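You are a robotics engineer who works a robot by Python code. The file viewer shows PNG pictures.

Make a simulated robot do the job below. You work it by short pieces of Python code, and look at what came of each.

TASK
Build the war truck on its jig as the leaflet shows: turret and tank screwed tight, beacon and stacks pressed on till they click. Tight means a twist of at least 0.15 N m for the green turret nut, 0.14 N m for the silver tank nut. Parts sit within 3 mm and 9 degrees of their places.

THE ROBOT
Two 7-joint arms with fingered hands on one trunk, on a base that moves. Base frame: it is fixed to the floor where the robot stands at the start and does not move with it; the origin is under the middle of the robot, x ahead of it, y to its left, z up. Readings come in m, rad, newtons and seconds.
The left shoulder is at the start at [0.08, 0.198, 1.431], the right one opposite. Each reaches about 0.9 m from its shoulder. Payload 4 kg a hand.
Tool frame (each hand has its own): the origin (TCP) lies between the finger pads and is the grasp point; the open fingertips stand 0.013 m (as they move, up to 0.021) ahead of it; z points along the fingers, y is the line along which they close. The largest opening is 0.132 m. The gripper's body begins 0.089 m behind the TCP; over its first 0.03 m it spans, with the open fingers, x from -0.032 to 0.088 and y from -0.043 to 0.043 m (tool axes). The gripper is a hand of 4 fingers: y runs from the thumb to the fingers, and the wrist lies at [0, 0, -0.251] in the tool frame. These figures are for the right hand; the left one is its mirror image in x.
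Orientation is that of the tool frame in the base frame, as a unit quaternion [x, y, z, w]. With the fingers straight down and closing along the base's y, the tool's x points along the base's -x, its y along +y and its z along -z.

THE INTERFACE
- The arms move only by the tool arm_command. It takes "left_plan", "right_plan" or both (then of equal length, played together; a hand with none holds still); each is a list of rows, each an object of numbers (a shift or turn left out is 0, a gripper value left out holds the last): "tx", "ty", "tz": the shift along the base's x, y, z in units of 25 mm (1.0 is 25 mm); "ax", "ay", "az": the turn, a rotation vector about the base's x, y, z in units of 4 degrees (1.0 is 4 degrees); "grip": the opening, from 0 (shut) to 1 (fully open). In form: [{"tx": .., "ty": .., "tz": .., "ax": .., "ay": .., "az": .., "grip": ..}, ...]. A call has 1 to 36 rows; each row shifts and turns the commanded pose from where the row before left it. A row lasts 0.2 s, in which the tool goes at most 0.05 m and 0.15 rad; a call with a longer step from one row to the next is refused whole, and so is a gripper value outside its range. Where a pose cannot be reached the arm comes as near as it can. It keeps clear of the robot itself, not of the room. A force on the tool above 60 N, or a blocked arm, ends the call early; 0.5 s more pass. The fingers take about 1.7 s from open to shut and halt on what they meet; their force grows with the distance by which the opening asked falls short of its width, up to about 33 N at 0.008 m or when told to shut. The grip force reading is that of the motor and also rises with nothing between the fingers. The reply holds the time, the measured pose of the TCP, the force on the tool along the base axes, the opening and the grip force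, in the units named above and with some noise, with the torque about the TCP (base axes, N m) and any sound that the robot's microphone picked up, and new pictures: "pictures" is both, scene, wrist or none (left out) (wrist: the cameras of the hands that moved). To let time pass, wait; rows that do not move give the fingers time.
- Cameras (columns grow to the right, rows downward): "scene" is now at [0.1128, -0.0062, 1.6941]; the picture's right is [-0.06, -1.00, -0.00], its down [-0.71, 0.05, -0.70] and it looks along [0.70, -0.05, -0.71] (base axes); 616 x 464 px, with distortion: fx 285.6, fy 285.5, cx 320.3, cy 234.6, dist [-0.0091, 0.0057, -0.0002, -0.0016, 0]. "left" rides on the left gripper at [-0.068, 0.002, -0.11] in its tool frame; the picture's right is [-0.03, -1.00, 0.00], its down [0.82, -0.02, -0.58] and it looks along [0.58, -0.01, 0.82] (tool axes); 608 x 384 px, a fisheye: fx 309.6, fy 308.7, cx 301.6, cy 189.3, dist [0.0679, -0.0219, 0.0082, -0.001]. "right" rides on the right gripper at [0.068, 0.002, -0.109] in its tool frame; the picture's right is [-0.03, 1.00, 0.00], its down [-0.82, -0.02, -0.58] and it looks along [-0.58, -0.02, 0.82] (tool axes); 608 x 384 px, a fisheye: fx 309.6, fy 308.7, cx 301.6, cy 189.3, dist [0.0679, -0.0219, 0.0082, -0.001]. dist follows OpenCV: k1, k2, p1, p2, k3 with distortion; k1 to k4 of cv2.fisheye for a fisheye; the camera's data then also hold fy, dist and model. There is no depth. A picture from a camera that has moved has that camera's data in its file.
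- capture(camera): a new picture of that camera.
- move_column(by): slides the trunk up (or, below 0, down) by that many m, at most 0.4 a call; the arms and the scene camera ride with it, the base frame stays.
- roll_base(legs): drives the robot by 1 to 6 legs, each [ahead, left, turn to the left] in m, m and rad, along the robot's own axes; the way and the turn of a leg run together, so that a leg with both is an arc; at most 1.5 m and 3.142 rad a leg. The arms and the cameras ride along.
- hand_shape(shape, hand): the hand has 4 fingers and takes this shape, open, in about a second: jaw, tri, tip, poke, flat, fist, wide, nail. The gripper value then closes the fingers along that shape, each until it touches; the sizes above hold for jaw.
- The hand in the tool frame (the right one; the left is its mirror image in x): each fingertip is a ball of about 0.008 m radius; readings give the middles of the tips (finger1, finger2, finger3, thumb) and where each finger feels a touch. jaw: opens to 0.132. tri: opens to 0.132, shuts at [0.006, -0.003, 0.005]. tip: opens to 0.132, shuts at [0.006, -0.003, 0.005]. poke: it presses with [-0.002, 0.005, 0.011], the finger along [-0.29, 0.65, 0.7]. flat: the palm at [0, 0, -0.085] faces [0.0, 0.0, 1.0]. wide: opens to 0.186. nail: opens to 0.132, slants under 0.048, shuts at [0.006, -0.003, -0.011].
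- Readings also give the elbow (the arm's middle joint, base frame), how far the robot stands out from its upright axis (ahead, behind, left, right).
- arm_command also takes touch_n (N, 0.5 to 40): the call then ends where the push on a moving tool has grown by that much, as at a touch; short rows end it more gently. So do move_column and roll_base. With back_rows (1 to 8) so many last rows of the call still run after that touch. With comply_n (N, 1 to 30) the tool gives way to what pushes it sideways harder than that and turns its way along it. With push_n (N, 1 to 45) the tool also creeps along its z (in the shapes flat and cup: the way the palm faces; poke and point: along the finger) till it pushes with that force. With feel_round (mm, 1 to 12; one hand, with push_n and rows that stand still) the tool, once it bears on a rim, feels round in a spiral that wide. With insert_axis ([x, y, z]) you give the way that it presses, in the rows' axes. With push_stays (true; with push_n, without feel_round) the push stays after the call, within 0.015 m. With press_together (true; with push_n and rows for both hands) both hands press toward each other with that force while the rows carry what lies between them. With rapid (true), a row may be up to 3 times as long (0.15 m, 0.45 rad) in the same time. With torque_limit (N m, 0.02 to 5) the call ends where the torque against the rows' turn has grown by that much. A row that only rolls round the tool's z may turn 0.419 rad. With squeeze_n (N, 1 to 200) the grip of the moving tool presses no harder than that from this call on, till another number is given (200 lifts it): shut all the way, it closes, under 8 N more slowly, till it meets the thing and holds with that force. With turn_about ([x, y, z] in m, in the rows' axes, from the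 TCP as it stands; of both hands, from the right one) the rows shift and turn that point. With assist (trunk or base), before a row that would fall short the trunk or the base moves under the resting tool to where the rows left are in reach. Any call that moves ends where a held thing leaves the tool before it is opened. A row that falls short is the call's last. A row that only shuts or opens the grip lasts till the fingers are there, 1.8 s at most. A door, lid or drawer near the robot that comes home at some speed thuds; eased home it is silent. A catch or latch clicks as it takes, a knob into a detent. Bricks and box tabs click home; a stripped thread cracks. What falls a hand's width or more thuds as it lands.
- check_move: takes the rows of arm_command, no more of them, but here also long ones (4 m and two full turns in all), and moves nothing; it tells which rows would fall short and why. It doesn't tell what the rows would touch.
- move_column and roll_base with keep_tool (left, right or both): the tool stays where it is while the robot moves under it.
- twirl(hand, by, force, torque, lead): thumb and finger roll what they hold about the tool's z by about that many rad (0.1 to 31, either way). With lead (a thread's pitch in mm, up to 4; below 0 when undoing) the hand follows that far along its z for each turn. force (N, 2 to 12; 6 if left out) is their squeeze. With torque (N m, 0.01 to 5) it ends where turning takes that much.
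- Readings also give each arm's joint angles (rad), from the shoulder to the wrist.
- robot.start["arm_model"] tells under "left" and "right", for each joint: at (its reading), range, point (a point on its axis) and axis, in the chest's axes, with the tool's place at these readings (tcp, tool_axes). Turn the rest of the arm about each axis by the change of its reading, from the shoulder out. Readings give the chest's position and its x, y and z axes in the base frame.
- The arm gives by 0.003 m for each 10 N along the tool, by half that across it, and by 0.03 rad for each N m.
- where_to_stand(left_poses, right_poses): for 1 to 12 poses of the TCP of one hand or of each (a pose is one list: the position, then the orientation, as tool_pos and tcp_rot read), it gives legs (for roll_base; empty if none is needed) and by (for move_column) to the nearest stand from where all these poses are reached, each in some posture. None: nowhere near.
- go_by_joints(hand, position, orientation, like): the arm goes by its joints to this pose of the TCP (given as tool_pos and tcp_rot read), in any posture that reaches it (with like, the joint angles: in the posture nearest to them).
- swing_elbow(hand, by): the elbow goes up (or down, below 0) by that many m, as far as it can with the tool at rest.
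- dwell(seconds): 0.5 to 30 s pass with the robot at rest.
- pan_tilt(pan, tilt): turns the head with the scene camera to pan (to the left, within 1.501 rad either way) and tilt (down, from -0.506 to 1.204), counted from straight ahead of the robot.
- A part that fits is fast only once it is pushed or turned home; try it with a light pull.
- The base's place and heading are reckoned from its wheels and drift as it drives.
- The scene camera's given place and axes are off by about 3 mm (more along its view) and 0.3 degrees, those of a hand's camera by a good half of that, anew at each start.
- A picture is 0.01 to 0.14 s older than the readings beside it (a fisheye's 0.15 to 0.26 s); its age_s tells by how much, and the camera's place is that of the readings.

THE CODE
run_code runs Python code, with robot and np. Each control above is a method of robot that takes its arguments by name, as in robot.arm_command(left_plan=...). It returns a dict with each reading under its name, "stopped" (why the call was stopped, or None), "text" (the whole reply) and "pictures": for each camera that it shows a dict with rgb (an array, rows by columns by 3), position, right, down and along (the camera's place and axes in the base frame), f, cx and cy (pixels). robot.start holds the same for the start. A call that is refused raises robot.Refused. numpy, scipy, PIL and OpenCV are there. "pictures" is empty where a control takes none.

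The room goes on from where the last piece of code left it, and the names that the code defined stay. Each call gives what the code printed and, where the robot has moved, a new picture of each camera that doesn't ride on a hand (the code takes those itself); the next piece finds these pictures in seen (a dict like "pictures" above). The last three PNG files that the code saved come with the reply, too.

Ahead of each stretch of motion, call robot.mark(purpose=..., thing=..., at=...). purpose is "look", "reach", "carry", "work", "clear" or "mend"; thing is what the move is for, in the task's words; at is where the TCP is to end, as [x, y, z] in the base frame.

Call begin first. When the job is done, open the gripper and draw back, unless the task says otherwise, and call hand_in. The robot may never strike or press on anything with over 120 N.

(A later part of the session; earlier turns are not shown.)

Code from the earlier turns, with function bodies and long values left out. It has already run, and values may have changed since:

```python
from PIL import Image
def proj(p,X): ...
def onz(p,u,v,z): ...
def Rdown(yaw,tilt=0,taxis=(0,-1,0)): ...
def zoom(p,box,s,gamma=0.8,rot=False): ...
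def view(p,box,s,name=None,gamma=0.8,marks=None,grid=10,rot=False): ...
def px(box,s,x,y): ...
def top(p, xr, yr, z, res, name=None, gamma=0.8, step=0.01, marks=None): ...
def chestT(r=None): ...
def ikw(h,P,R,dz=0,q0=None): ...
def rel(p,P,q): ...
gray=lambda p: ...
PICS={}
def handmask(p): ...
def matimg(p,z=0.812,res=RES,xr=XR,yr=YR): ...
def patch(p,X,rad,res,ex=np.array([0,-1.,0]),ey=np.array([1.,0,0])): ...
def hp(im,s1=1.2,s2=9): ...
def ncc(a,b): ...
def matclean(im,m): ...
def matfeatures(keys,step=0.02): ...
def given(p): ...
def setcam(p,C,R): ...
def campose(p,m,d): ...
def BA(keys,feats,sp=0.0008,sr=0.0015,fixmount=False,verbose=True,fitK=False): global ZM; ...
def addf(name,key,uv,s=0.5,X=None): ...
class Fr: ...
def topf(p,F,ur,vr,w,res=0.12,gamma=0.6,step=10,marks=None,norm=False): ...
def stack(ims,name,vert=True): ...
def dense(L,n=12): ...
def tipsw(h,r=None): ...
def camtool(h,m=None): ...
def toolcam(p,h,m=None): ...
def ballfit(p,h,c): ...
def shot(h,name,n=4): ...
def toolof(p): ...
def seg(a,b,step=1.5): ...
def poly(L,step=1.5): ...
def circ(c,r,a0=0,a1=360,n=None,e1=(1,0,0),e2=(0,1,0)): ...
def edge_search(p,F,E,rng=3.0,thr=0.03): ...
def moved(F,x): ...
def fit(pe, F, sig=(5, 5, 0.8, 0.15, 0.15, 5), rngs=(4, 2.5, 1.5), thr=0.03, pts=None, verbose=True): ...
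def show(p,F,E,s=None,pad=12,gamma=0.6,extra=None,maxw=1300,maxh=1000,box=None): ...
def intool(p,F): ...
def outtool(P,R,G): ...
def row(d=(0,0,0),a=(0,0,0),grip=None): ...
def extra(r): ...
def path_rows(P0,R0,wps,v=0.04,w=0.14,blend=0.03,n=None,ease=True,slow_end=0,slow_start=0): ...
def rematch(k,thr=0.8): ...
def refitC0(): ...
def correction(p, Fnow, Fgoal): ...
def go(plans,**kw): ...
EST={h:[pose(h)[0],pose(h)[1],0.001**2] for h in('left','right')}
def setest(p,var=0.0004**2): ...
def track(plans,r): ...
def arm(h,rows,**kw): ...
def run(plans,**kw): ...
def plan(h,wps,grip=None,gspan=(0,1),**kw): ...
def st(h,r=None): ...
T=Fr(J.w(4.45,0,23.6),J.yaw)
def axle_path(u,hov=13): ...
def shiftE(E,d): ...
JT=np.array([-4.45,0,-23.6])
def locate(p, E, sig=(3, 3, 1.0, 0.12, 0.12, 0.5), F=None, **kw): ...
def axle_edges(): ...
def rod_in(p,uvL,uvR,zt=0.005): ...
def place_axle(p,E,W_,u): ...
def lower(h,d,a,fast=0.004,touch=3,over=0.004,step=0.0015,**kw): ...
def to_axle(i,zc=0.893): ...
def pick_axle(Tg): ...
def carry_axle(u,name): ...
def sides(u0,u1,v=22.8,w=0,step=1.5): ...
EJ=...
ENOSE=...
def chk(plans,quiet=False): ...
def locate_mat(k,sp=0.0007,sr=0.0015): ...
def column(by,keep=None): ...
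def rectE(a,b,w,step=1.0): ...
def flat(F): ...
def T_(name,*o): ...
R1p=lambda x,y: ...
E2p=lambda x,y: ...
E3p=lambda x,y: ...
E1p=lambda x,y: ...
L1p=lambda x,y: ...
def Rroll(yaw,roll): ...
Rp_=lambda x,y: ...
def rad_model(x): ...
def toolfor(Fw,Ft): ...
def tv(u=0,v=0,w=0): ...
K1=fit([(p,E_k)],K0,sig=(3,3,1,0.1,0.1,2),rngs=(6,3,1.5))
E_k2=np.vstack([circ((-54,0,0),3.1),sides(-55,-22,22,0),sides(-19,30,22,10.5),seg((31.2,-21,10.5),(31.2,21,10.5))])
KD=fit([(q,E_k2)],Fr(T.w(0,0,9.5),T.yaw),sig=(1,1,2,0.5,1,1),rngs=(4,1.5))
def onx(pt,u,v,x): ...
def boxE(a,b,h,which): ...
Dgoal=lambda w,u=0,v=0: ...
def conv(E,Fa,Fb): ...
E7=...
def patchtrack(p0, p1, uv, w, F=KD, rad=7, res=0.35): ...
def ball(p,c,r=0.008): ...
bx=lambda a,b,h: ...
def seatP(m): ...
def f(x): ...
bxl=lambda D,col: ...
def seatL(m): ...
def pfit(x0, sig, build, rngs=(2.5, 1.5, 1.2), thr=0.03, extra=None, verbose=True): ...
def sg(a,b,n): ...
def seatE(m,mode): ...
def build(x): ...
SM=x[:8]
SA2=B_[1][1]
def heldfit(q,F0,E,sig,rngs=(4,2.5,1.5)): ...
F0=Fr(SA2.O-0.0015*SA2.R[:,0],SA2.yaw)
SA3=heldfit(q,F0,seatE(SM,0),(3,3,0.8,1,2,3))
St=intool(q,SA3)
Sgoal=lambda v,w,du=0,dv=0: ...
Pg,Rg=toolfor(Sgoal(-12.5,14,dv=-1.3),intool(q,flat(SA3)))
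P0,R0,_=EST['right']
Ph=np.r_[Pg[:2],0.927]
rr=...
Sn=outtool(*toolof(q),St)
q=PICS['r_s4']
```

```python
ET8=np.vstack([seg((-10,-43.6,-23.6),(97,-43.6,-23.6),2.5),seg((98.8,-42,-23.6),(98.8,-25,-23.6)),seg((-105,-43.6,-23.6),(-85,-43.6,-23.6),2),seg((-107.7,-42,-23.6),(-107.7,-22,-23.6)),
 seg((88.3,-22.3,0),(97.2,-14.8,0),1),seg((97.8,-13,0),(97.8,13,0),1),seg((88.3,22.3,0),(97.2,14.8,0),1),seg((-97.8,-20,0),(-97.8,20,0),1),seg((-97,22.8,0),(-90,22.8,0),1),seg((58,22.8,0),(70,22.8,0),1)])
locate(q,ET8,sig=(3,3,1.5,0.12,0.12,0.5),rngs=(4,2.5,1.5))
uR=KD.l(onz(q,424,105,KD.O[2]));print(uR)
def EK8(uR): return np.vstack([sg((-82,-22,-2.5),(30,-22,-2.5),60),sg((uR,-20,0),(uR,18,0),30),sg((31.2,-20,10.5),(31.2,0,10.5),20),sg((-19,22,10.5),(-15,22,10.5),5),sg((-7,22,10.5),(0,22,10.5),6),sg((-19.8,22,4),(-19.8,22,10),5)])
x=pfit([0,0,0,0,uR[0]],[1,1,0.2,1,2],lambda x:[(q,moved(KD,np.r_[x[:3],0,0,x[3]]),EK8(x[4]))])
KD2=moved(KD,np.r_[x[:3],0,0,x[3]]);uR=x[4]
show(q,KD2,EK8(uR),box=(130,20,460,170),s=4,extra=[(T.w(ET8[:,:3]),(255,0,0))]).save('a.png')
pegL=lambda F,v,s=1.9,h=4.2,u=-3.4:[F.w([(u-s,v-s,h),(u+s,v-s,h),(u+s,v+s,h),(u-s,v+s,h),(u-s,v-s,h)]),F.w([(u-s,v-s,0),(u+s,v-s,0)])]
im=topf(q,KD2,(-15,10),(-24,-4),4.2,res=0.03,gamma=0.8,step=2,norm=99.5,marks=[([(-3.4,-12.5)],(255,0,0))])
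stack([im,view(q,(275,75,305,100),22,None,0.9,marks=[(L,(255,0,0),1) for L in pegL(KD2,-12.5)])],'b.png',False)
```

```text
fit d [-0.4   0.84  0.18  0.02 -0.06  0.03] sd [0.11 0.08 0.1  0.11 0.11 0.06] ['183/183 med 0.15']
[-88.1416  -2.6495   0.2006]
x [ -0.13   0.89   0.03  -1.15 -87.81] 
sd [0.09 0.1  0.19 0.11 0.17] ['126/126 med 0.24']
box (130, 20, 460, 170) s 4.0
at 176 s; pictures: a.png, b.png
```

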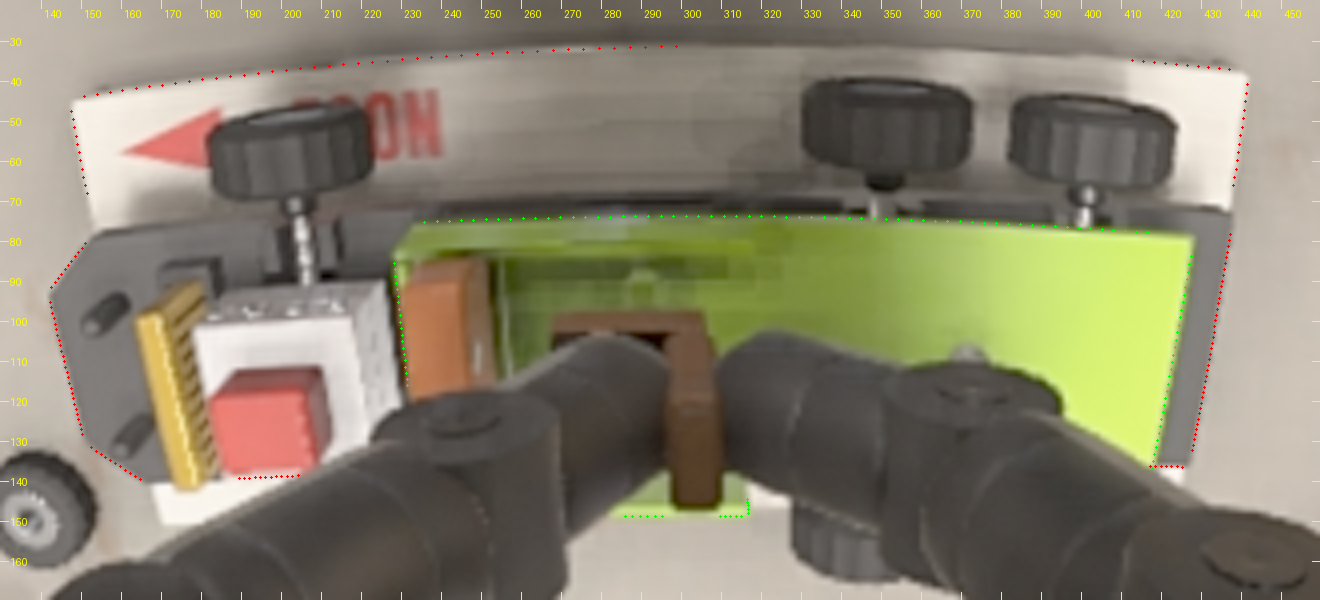

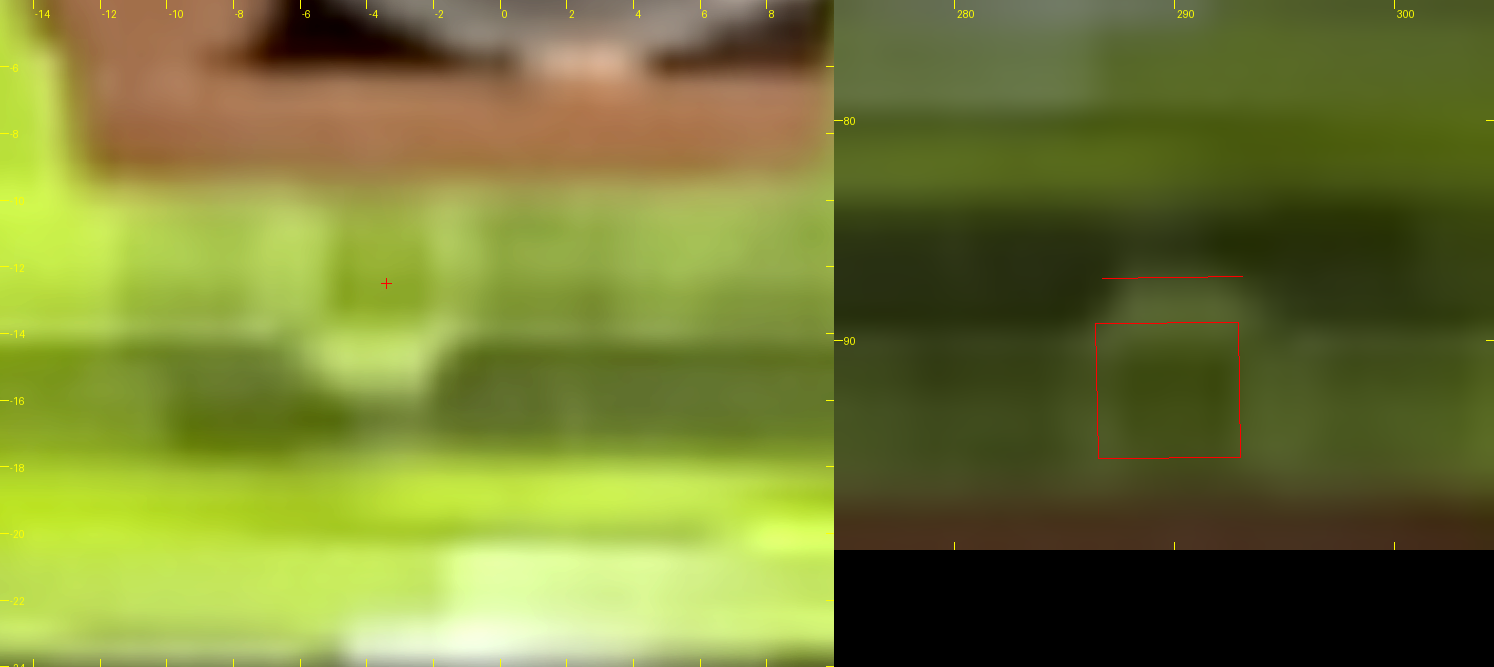

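```python
KD0=KD;KD=KD2;E8=np.vstack([EK8(uR)]);E8b=conv(ET8,T,KD)
q=PICS['r_s4'];locate(q,E8,F=KD,sig=(3,3,0.3,0.05,0.05,0.5),rngs=(1.5,))
Sn=heldfit(q,outtool(*toolof(q),St),seatE(SM,0),(0.5,0.5,0.3,1,1,1),rngs=(2,1.5));St=intool(q,Sn);print(KD.l(Sn.O),Sn.yaw-KD.yaw,np.degrees(Sn.R[2]))
Sgoal=lambda v,w,du=0,dv=0: Fr(KD.w(-3.6+du,v+dv,w),KD.yaw)
view(q,(220,70,270,130),12,'b.png',0.6,marks=[(Fr(KD.w(24.45,0,0),KD.yaw-90).w(L),(0,255,0),1) for L in bx(19.17,4.5,20.8)[1:]])
d,a=correction(q,flat(Sn),Sgoal(-12.35,6.0,dv=-0.15));print(d,a)
setest(q)
robot.mark(purpose='carry',thing='seat',at=[float(x) for x in toolof(q)[0]+d-[0,0,0.006]])
n=8;rows=[row((d[0]*0.6,d[1]*0.6,-0.002),a*0.6),row((d[0]*0.4,d[1]*0.4,-0.003),a*0.4)]+[row((0,0,(d[2]+0.005)/n))]*n+[row()]
r=arm('right',rows,touch_n=2.5);st('right')
q=shot('right','r_s5');Sn=outtool(*toolof(q),St)
show(q,Sn,seatE(SM,0),box=(100,30,500,220),s=3,extra=[(KD.w(E8[:,:3]),(255,0,0)),(KD.w(E8b[:,:3]),(0,0,255))]).save('a.png')
```

```text
fit d [-0.   -0.   -0.    0.    0.   -0.03] sd [0.06 0.1  0.16 0.05 0.05 0.12] ['126/126 med 0.26']
fit d [-0.28  0.06  0.06  0.58  0.38 -0.41] sd [0.14 0.12 0.29 0.4  0.41 0.65] ['56/56 med 0.19']
[ -4.9157 -17.03    46.3591] 0.611814545338305 [ 0.1295  0.649  57.292 ]
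[ 0.0044 -0.0015 -0.0404] [ 0.      0.     -0.6118]
t 178.7 right [ 0.6217 -0.1174  0.8855] est [ 0.6204 -0.1169  0.8868] yaw 2.3 F [-0.1, -0.5, 0.5] M [-0.01, 0.0, 0.01] w 0.0 gf 5.9 ['stops so far: 1'] [('right_touch', [[0.0184, 0.0038, 0.0059], None, None, [0.018, -0.0016, 0.0055]])]
box (100, 30, 500, 220) s 3.0
at 179 s; pictures: scene, b.png, a.png
```

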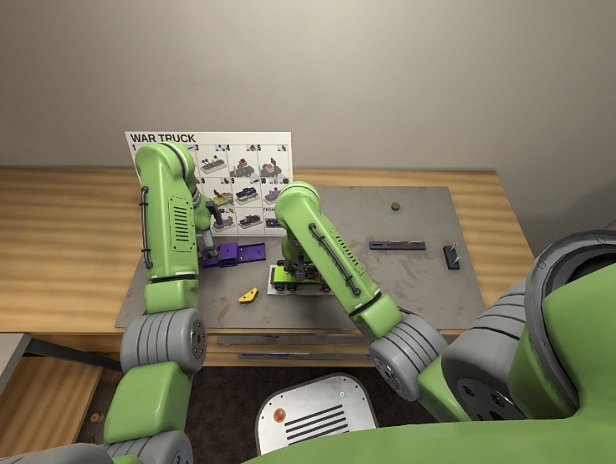

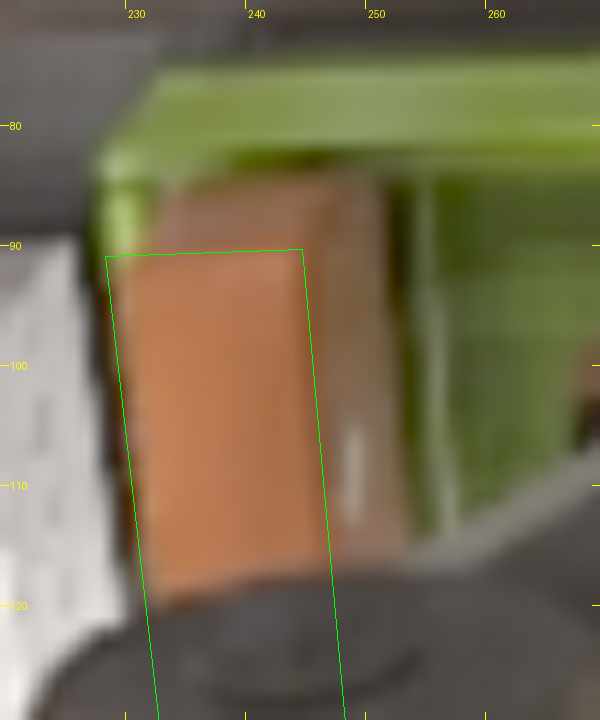

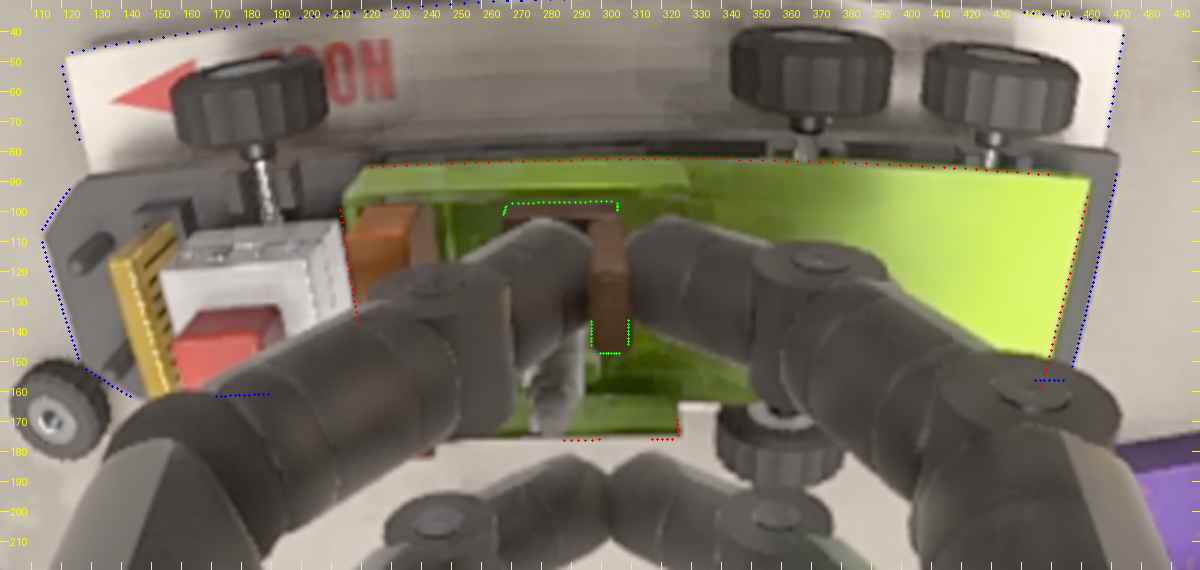

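```python
def dropbox(p,F,E,boxes):
    uv=proj(p,F.w(E[:,:3]));k=np.ones(len(E),bool)
    for b in boxes: k&=~((uv[:,0]>b[0])&(uv[:,0]<b[2])&(uv[:,1]>b[1])&(uv[:,1]<b[3]))
    return E[k]
def seatloc(q,boxes,vg):
    global St
    E=dropbox(q,KD,np.vstack([E8,E8b,sg((-19,22,10.5),(12,22,10.5),20),sg((-21,22,0),(-32,22,0),8)]),boxes)
    locate(q,E,F=KD,sig=(3,3,2,0.12,0.12,0.5),rngs=(3,2,1.2))
    Sn=heldfit(q,outtool(*toolof(q),St),seatE(SM,0),(0.5,0.5,0.3,1,1,1),rngs=(2,1.5));print('seat',KD.l(Sn.O),Sn.yaw-KD.yaw,np.degrees(Sn.R[2]))
    show(q,Sn,seatE(SM,0),box=(200,70,360,190),s=8,extra=[(KD.w(E[:,:3]),(255,0,0))]).save('a.png');return Sn
occ=[(125,150,260,170),(430,148,470,165),(205,124,225,145),(260,165,270,180)]
Sn=seatloc(q,occ,-12.35)
```

```text
fit d [-0.38 -0.04 -0.6   0.07 -0.    0.06] sd [0.07 0.04 0.07 0.09 0.06 0.05] ['288/288 med 0.24']
fit d [ 0.02 -0.8   0.05 -1.85  0.06 -0.37] sd [0.13 0.11 0.29 0.43 0.44 0.68] ['56/56 med 0.19']
seat [ -1.9995 -11.97     6.219 ] -0.3715270818422596 [ 0.099  -0.8004 57.2901]
box (200, 70, 360, 190) s 8.0
at 179 s; pictures: a.png
```

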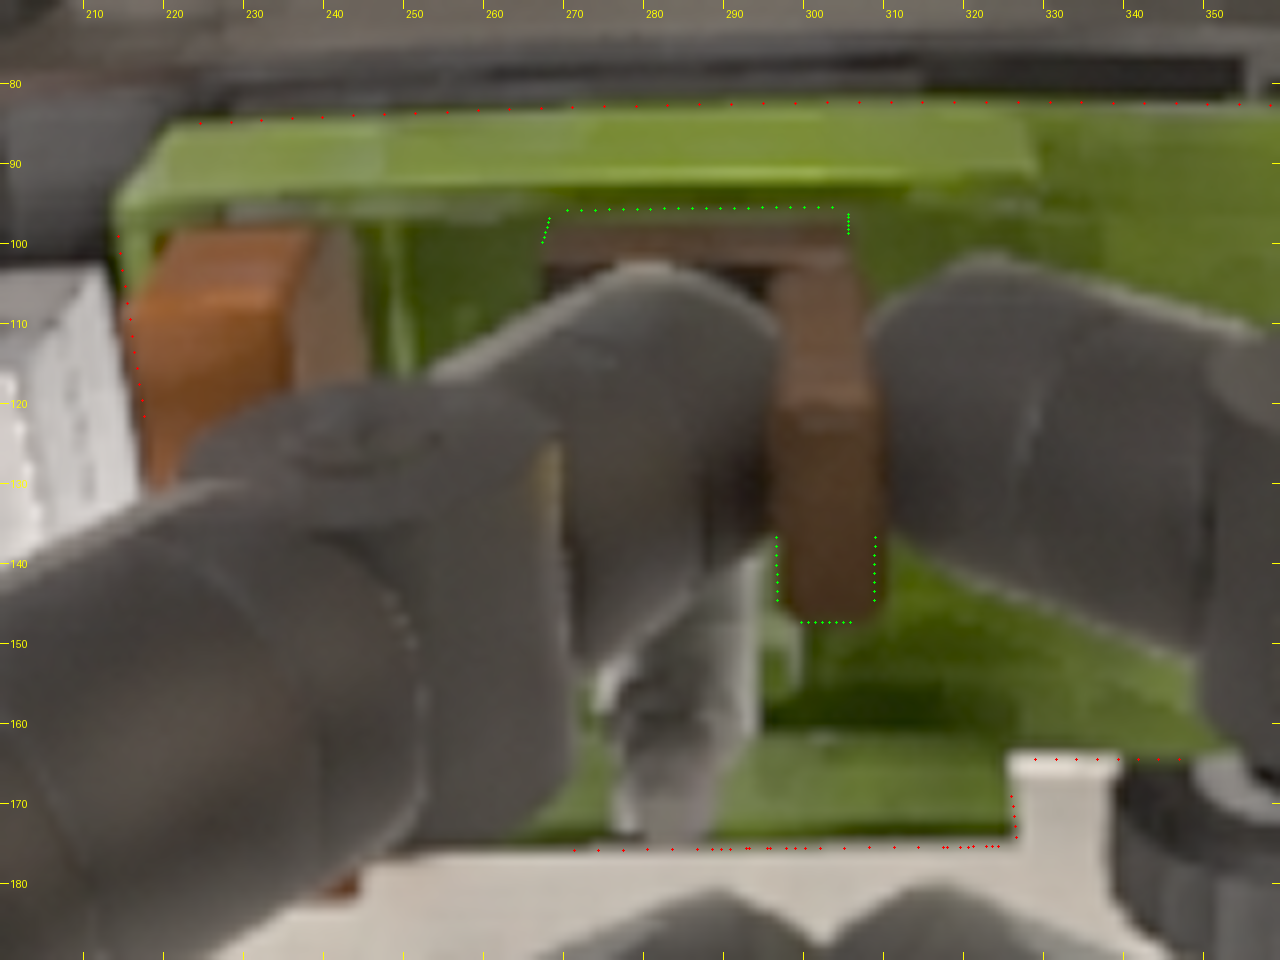

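```python
Sn=outtool(*toolof(q),St);print(KD.l(Sn.O),Sn.yaw-KD.yaw)
d,a=correction(q,flat(Sn),Sgoal(-12.35,0));print(d,a)
robot.mark(purpose='carry',thing='seat',at=[float(x) for x in toolof(q)[0]+d])
r=arm('right',[row((d[0]*0.6,d[1]*0.6,0),a*0.6),row((d[0]*0.4,d[1]*0.4,-0.0004),a*0.4)]+[row((0,0,-0.001))]*8+[row()],touch_n=2.0);st('right')
q=shot('right','r_s6')
def seatloc(q,boxes):
    E=dropbox(q,KD,np.vstack([E8,E8b,sg((-19,22,10.5),(12,22,10.5),20),sg((-21,22,0),(-32,22,0),8)]),boxes)
    locate(q,E,F=KD,sig=(3,3,2,0.12,0.12,0.5),rngs=(4,2,1.2))
    Sn=outtool(*toolof(q),St);print('seat',KD.l(Sn.O),Sn.yaw-KD.yaw,np.degrees(Sn.R[2]))
    show(q,Sn,seatE(SM,0),box=(200,70,360,190),s=8,extra=[(KD.w(E[:,:3]),(255,0,0))]).save('a.png');return Sn
occ=[(125,150,260,175),(430,148,480,175),(205,124,225,150),(260,165,270,190)]
Sn=seatloc(q,occ)
```

```text
[ -2.0212 -11.1713   6.1846] -0.0007526258660277563
[-0.0012  0.0015 -0.0062] [0.     0.     0.0008]
t 180.2 right [ 0.6203 -0.116   0.8862] est [ 0.6203 -0.116   0.8862] yaw 2.3 F [-0.6, 0.0, 0.7] M [-0.01, 0.0, 0.02] w 0.0 gf 4.9 ['stops so far: 1', "stopped in row 5 (right hand): the force on the tool changed by as much as was asked; the commanded pose now lies on the row's line, as far along as the tool got"] [('right_touch', [[0.0178, 0.005, 0.0061], None, None, [0.0176, -0.0009, 0.0059]])]
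fit d [-0.16 -0.13  0.35  0.07  0.02  0.13] sd [0.09 0.05 0.07 0.1  0.08 0.05] ['283/283 med 0.29']
seat [ -3.3231 -12.414    4.827 ] -0.07798040898590841 [ 0.2085  1.0376 57.286 ]
box (200, 70, 360, 190) s 8.0
at 180 s; pictures: scene, a.png
```

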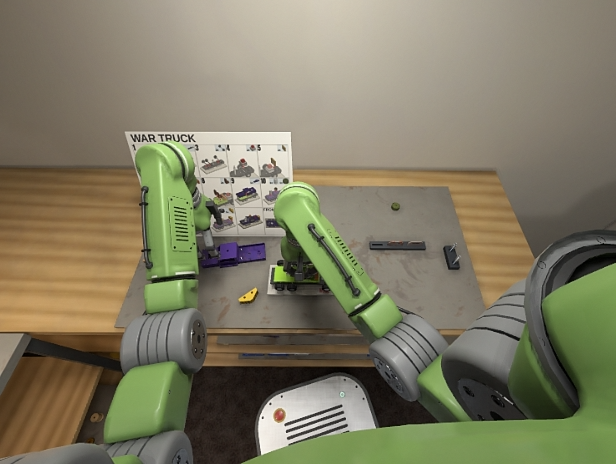

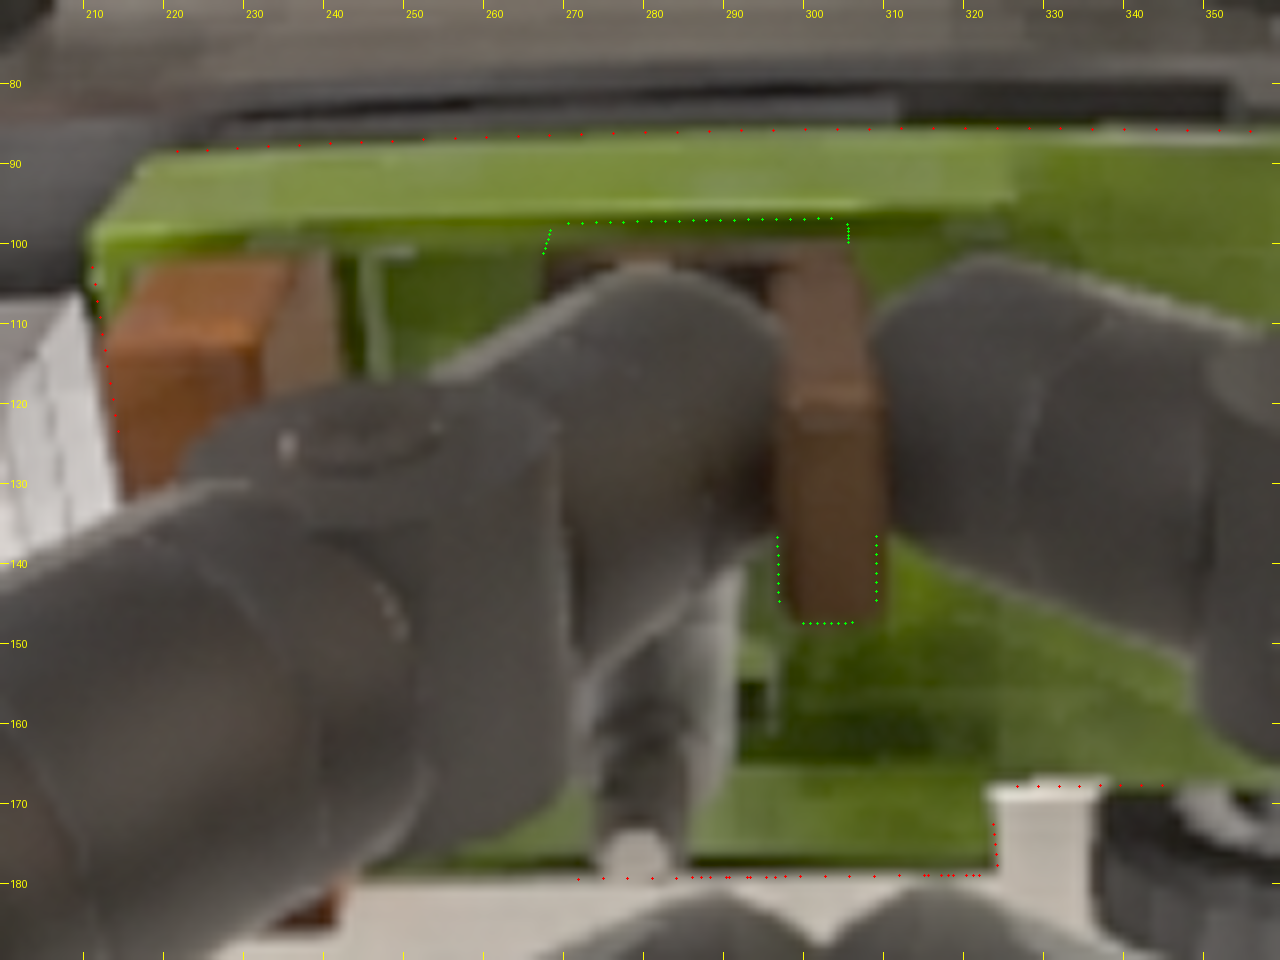

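```python
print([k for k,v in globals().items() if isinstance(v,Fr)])
k2=PICS['r_k2']
for nm in ['K','K2','K1','KM','K0']:
    if nm in globals() and isinstance(globals()[nm],Fr): print(nm,globals()[nm].O,globals()[nm].yaw)
view(k2,(240,80,355,200),9,'a.png',0.9)
```

```text
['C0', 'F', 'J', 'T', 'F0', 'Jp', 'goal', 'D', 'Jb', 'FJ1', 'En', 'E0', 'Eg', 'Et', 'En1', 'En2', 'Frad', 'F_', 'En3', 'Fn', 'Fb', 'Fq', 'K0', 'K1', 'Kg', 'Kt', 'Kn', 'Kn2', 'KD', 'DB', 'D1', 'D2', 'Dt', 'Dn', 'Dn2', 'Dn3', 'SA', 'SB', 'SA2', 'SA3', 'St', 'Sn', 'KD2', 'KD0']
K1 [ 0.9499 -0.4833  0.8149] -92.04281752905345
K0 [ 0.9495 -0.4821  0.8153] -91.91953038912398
at 180 s; pictures: a.png
```

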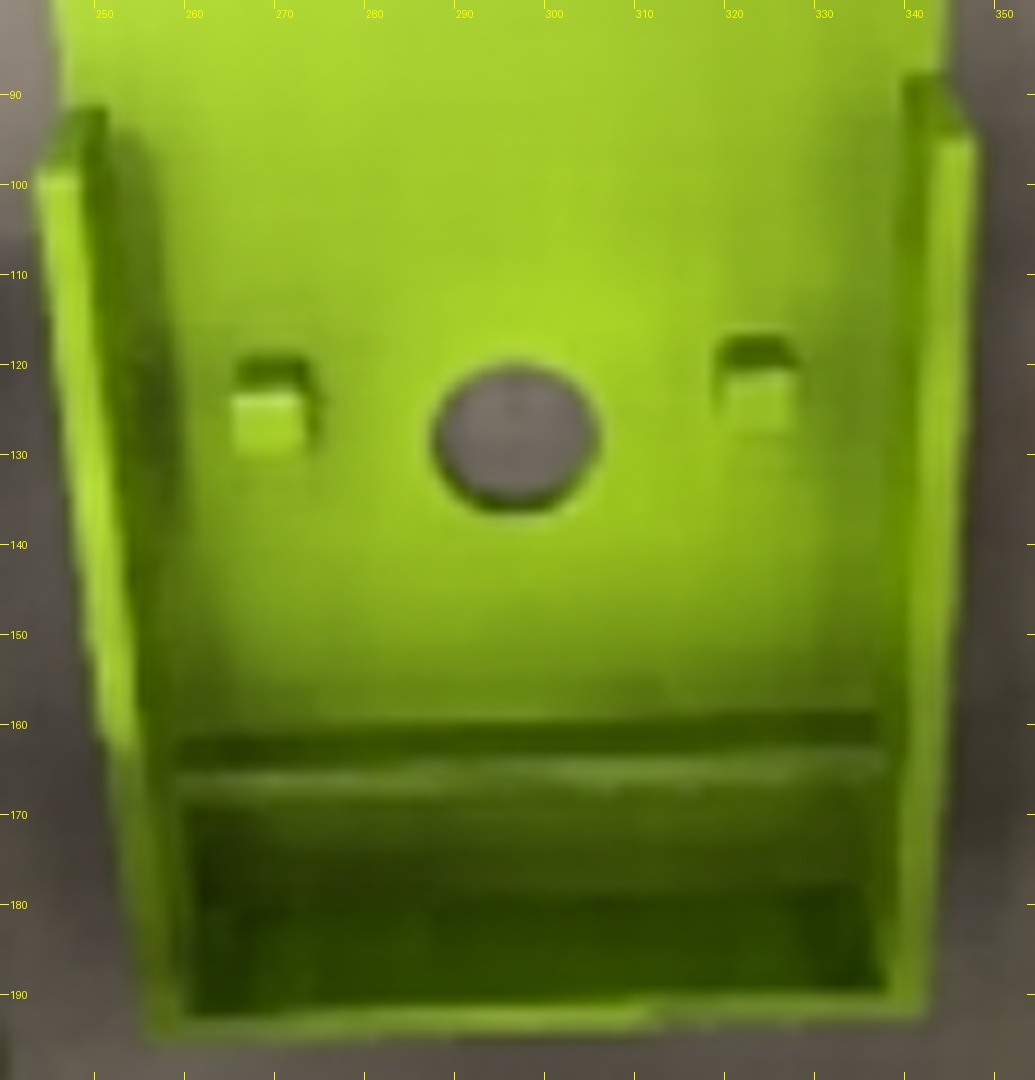

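```python
k2=PICS['r_k2'];Kk=fit([(k2,E_k2)],K1,sig=(4,4,0.8,0.15,0.15,3),rngs=(6,3,1.5))
# params: peg u, peg v, half size, height, wall outer v, wall h, front u, wall rear u, hole r
def deckE(m):
    pu,pv,s,h,vo,wh,uf,ur,rh=m;E=[circ((0,0,0),rh,100,260,n=20),circ((0,0,0),rh,-80,80,n=20)]
    for g in(-1,1):
        v=g*pv;E+=[sg((pu-s,v-s+.5,0),(pu-s,v+s-.5,0),6),sg((pu-s,v-s+.5,h),(pu-s,v+s-.5,h),6),sg((pu-s+.5,v-s,h),(pu+s-.5,v-s,h),5),sg((pu-s+.5,v+s,h),(pu+s-.5,v+s,h),5),sg((pu+s,v-s+.5,h),(pu+s,v+s-.5,h),4)]
        E+=[sg((-18,g*vo,wh),(29,g*vo,wh),30),sg((-54,g*vo,0),(-23,g*vo,0),20),sg((ur,g*(vo-.4),0),(ur,g*(vo-1.8),0),4),sg((ur,g*(vo-.4),wh),(ur,g*(vo-1.8),wh),4)]
    E+=[sg((uf,-20,wh),(uf,20,wh),30)]
    return np.vstack(E)
x=pfit([-3.4,12.5,1.9,4.2,22,10.5,31.2,-19.8,4.5,0,0,0,0],[1,1,1,2,1,2,1,1,1,1,1,0.6,1],lambda x:[(k2,moved(Kk,np.r_[x[9:12],0,0,x[12]]),deckE(x[:9]))],rngs=(1.5,1.2,1.0))
DM=x[:9];Kk=moved(Kk,np.r_[x[9:12],0,0,x[12]])
show(k2,Kk,deckE(DM),box=(240,80,355,200),s=9,gamma=0.9).save('a.png')
q=PICS['r_s6'];view(q,(270,135,335,185),16,'b.png',0.7,marks=[(L,(255,0,0),1) for L in pegL(KD,12.5)]+[(KD.w([(-19.8,19.7,0),(10,19.7,0)]),(0,0,255),1)])
```

```text
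fit d [ 0.    0.02  0.15 -0.02 -0.05  0.04] sd [0.07 0.04 0.12 0.14 0.13 0.06] ['160/160 med 0.15']
x [ -3.89  12.52   1.68   4.72  21.98  10.63  31.19 -19.76   4.46  -0.06  -0.    -0.01   0.07] 
sd [0.14 0.09 0.06 0.33 0.1  0.28 0.26 0.15 0.05 0.27 0.03 0.57 0.06] ['237/238 med 0.13']
box (240, 80, 355, 200) s 9.0
at 180 s; pictures: a.png, b.png
```

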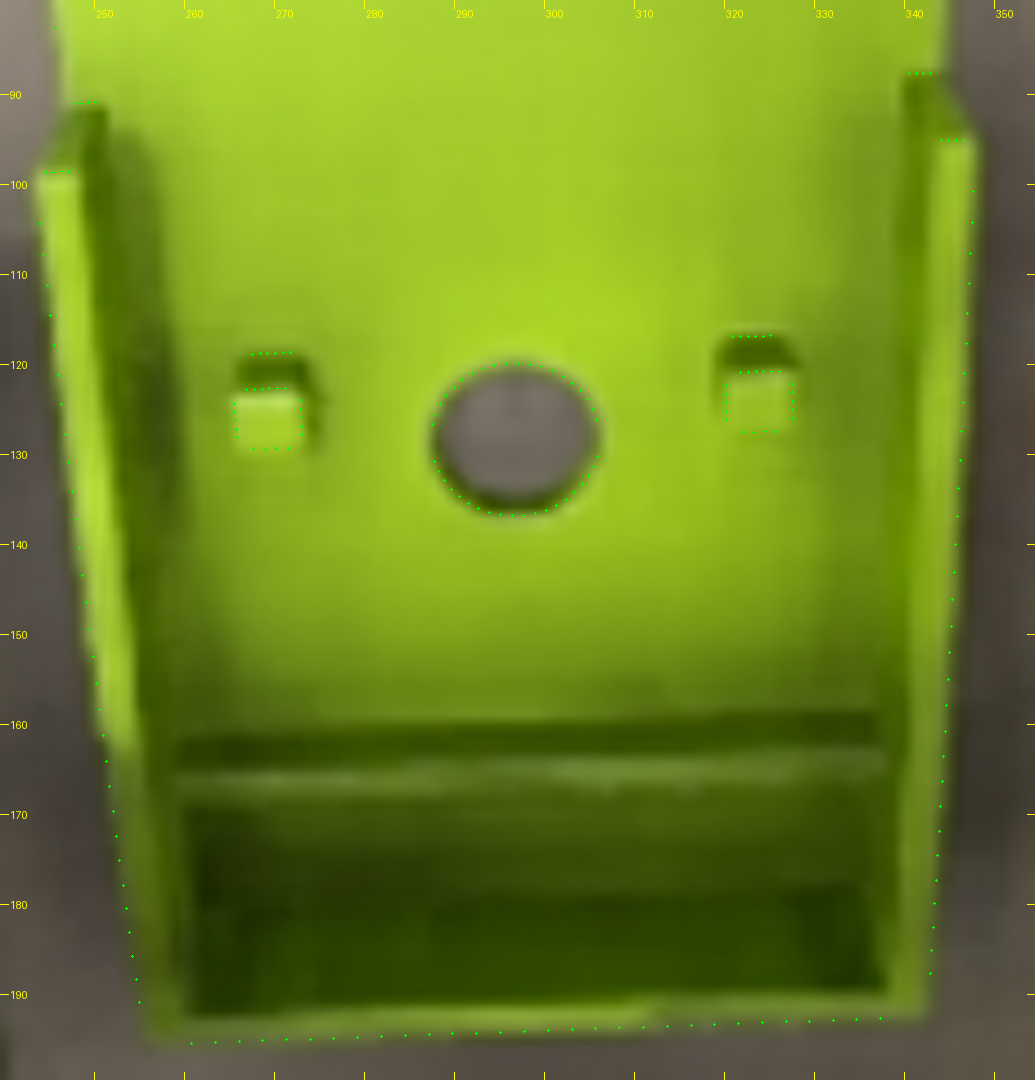

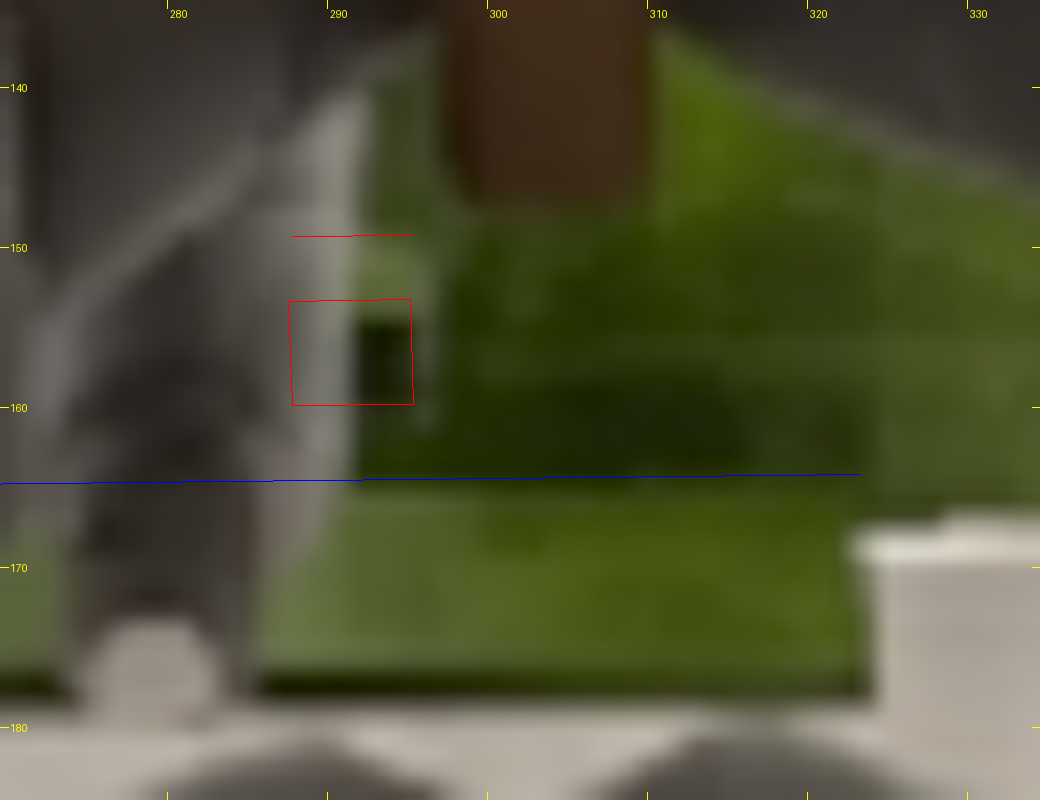

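```python
d=KD.R@np.array([-0.8,0.2,0])/1000
r=arm('right',[row(d*0.5+[0,0,0.0004]),row(d*0.5)]+[row((0,0,-0.0009))]*8+[row()],touch_n=2.0);st('right')
q=shot('right','r_s7');Sn=seatloc(q,occ)
```

```text
t 181.7 right [ 0.6207 -0.1158  0.8861] est [ 0.6207 -0.1158  0.8861] yaw 2.3 F [-0.3, -0.5, 0.6] M [-0.03, 0.02, 0.0] w 0.0 gf 4.8 ['stops so far: 1', "stopped in row 5 (right hand): the force on the tool changed by as much as was asked; the commanded pose now lies on the row's line, as far along as the tool got"] [('right_touch', [[0.0182, 0.005, 0.006], None, None, [0.018, -0.0011, 0.0063]])]
fit d [-0.02 -0.37  0.44  0.05 -0.01  0.07] sd [0.07 0.04 0.07 0.1  0.06 0.05] ['284/284 med 0.26']
seat [ -3.6421 -11.7687   4.6436] -0.017358067601747962 [ 0.1808  1.0546 57.2858]
box (200, 70, 360, 190) s 8.0
at 182 s; pictures: scene, a.png
```

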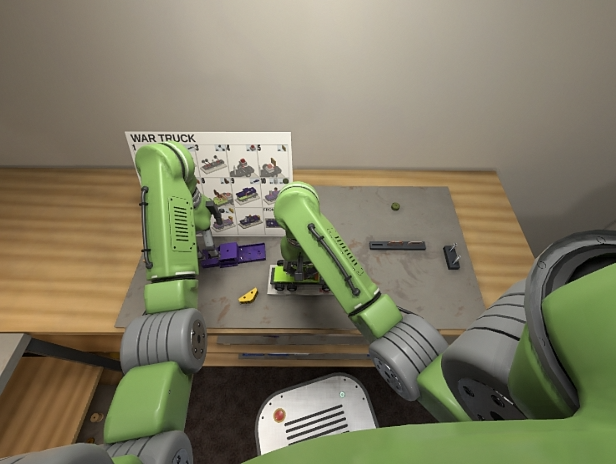

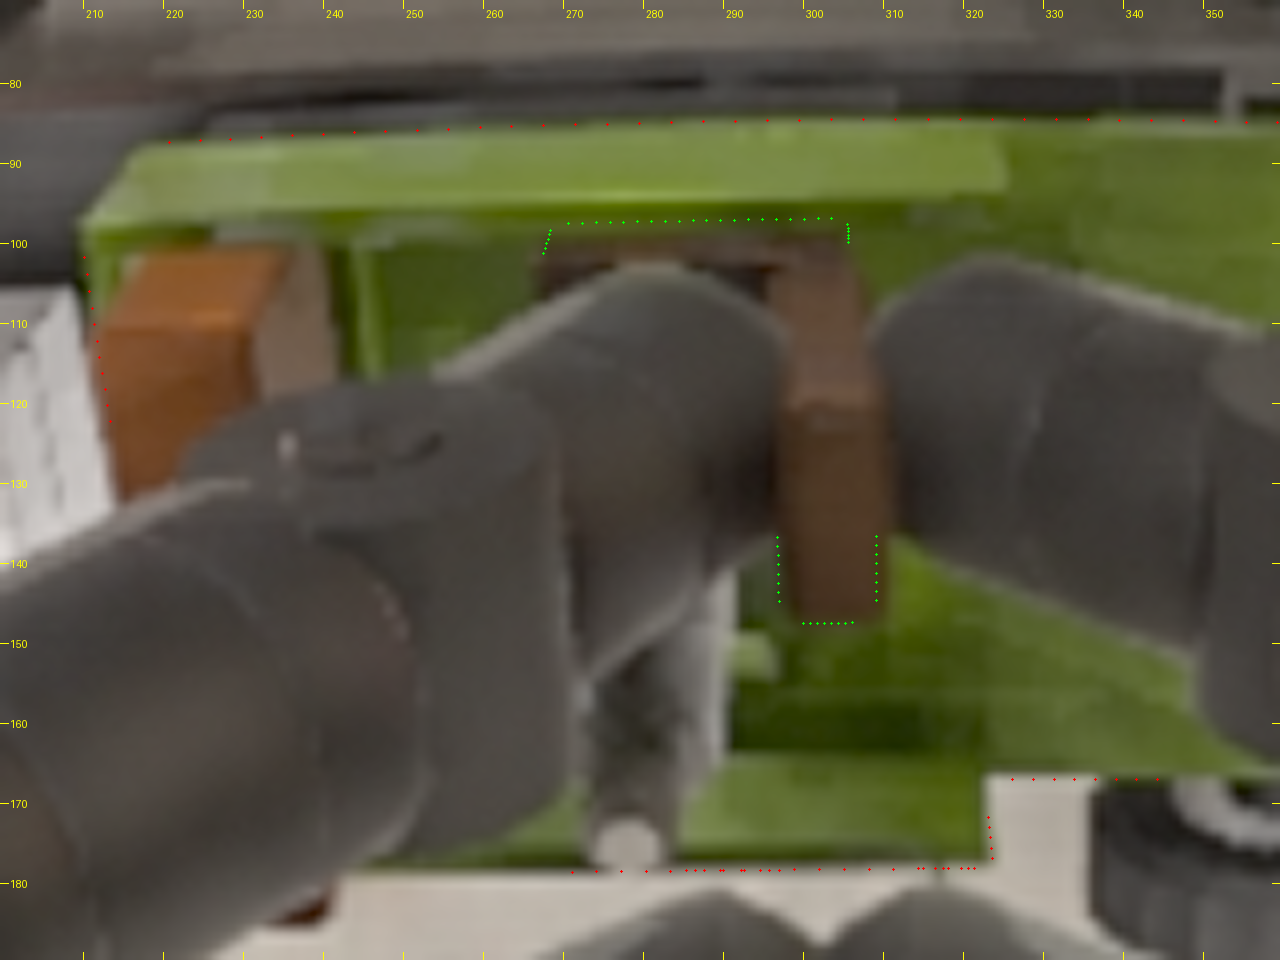

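```python
d=KD.R@np.array([-1.15,-0.55,0])/1000
r=arm('right',[row(d*0.3+[0,0,0.0008]),row(d*0.7),row()]+[row((0,0,-0.0009))]*8+[row()],touch_n=2.0);st('right')
q=shot('right','r_s8');Sn=seatloc(q,occ)
```

```text
t 183.7 right [ 0.6197 -0.1148  0.8853] est [ 0.6197 -0.1148  0.8853] yaw 2.3 F [-1.1, 1.1, 0.3] M [-0.04, 0.0, 0.01] w 0.0 gf 5.0 ['stops so far: 1', "stopped in row 7 (right hand): the force on the tool changed by as much as was asked; the commanded pose now lies on the row's line, as far along as the tool got"] [('right_touch', [[0.0179, 0.005, 0.0057], None, None, [0.0179, -0.0009, 0.0065]])]
fit d [ 0.56 -0.38 -0.17  0.04 -0.02  0.44] sd [0.09 0.04 0.07 0.09 0.07 0.05] ['279/281 med 0.20']
seat [ -5.3127 -12.2745   4.3319] -0.3531837106253022 [ 0.1778  1.0533 57.2858]
box (200, 70, 360, 190) s 8.0
at 184 s; pictures: scene, a.png
```

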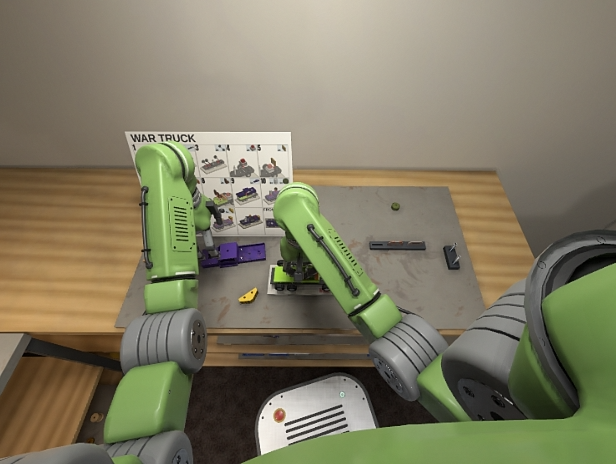

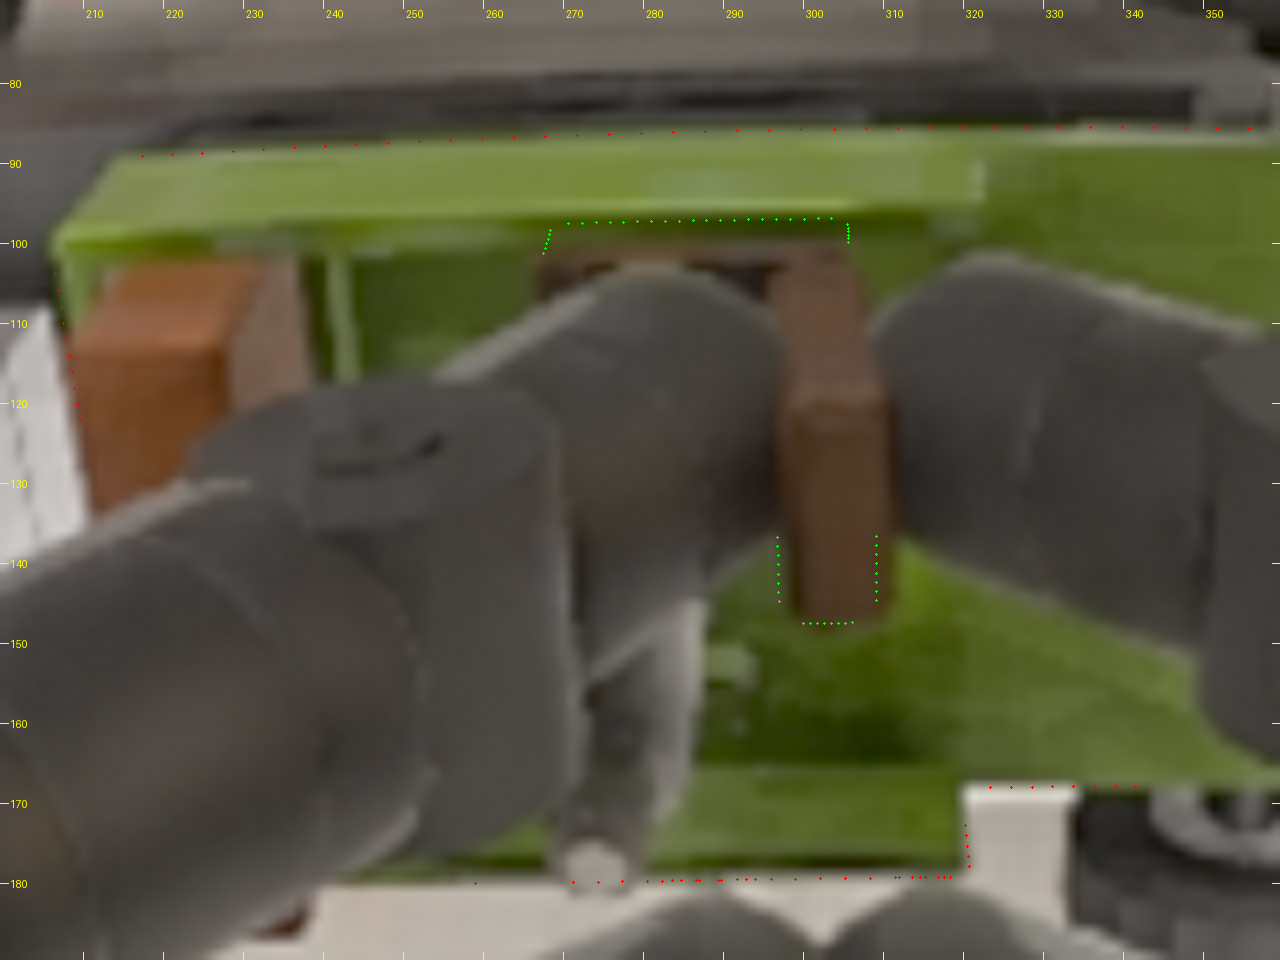

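```python
robot.mark(purpose='work',thing='seat',at=[float(x) for x in toolof(q)[0]+KD.R@np.array([1.2,0,-4.3])/1000])
d=KD.R@np.array([0.2,0,0])/1000
r=arm('right',[row()]+[row(d)]*7+[row()]*3,push_n=1.5);st('right')
q=shot('right','r_s9');Sn=seatloc(q,occ)
```

```text
t 186.2 right [ 0.6199 -0.1154  0.8798] est [ 0.6199 -0.1154  0.8798] yaw 2.2 F [-0.5, 0.5, 1.7] M [0.0, 0.04, 0.04] w 0.0 gf 5.0 ['stops so far: 1'] [('right_touch', [[0.0178, 0.0053, 0.007], None, None, [0.0179, -0.0006, 0.0056]])]
fit d [-1.02 -1.44 -0.25  0.02 -0.02  0.61] sd [0.09 0.05 0.07 0.1  0.07 0.05] ['272/274 med 0.34']
seat [ -3.3223 -11.9953  -0.684 ] -0.5950228077782072 [ 0.1494  1.0895 57.2852]
box (200, 70, 360, 190) s 8.0
at 186 s; pictures: scene, a.png
```

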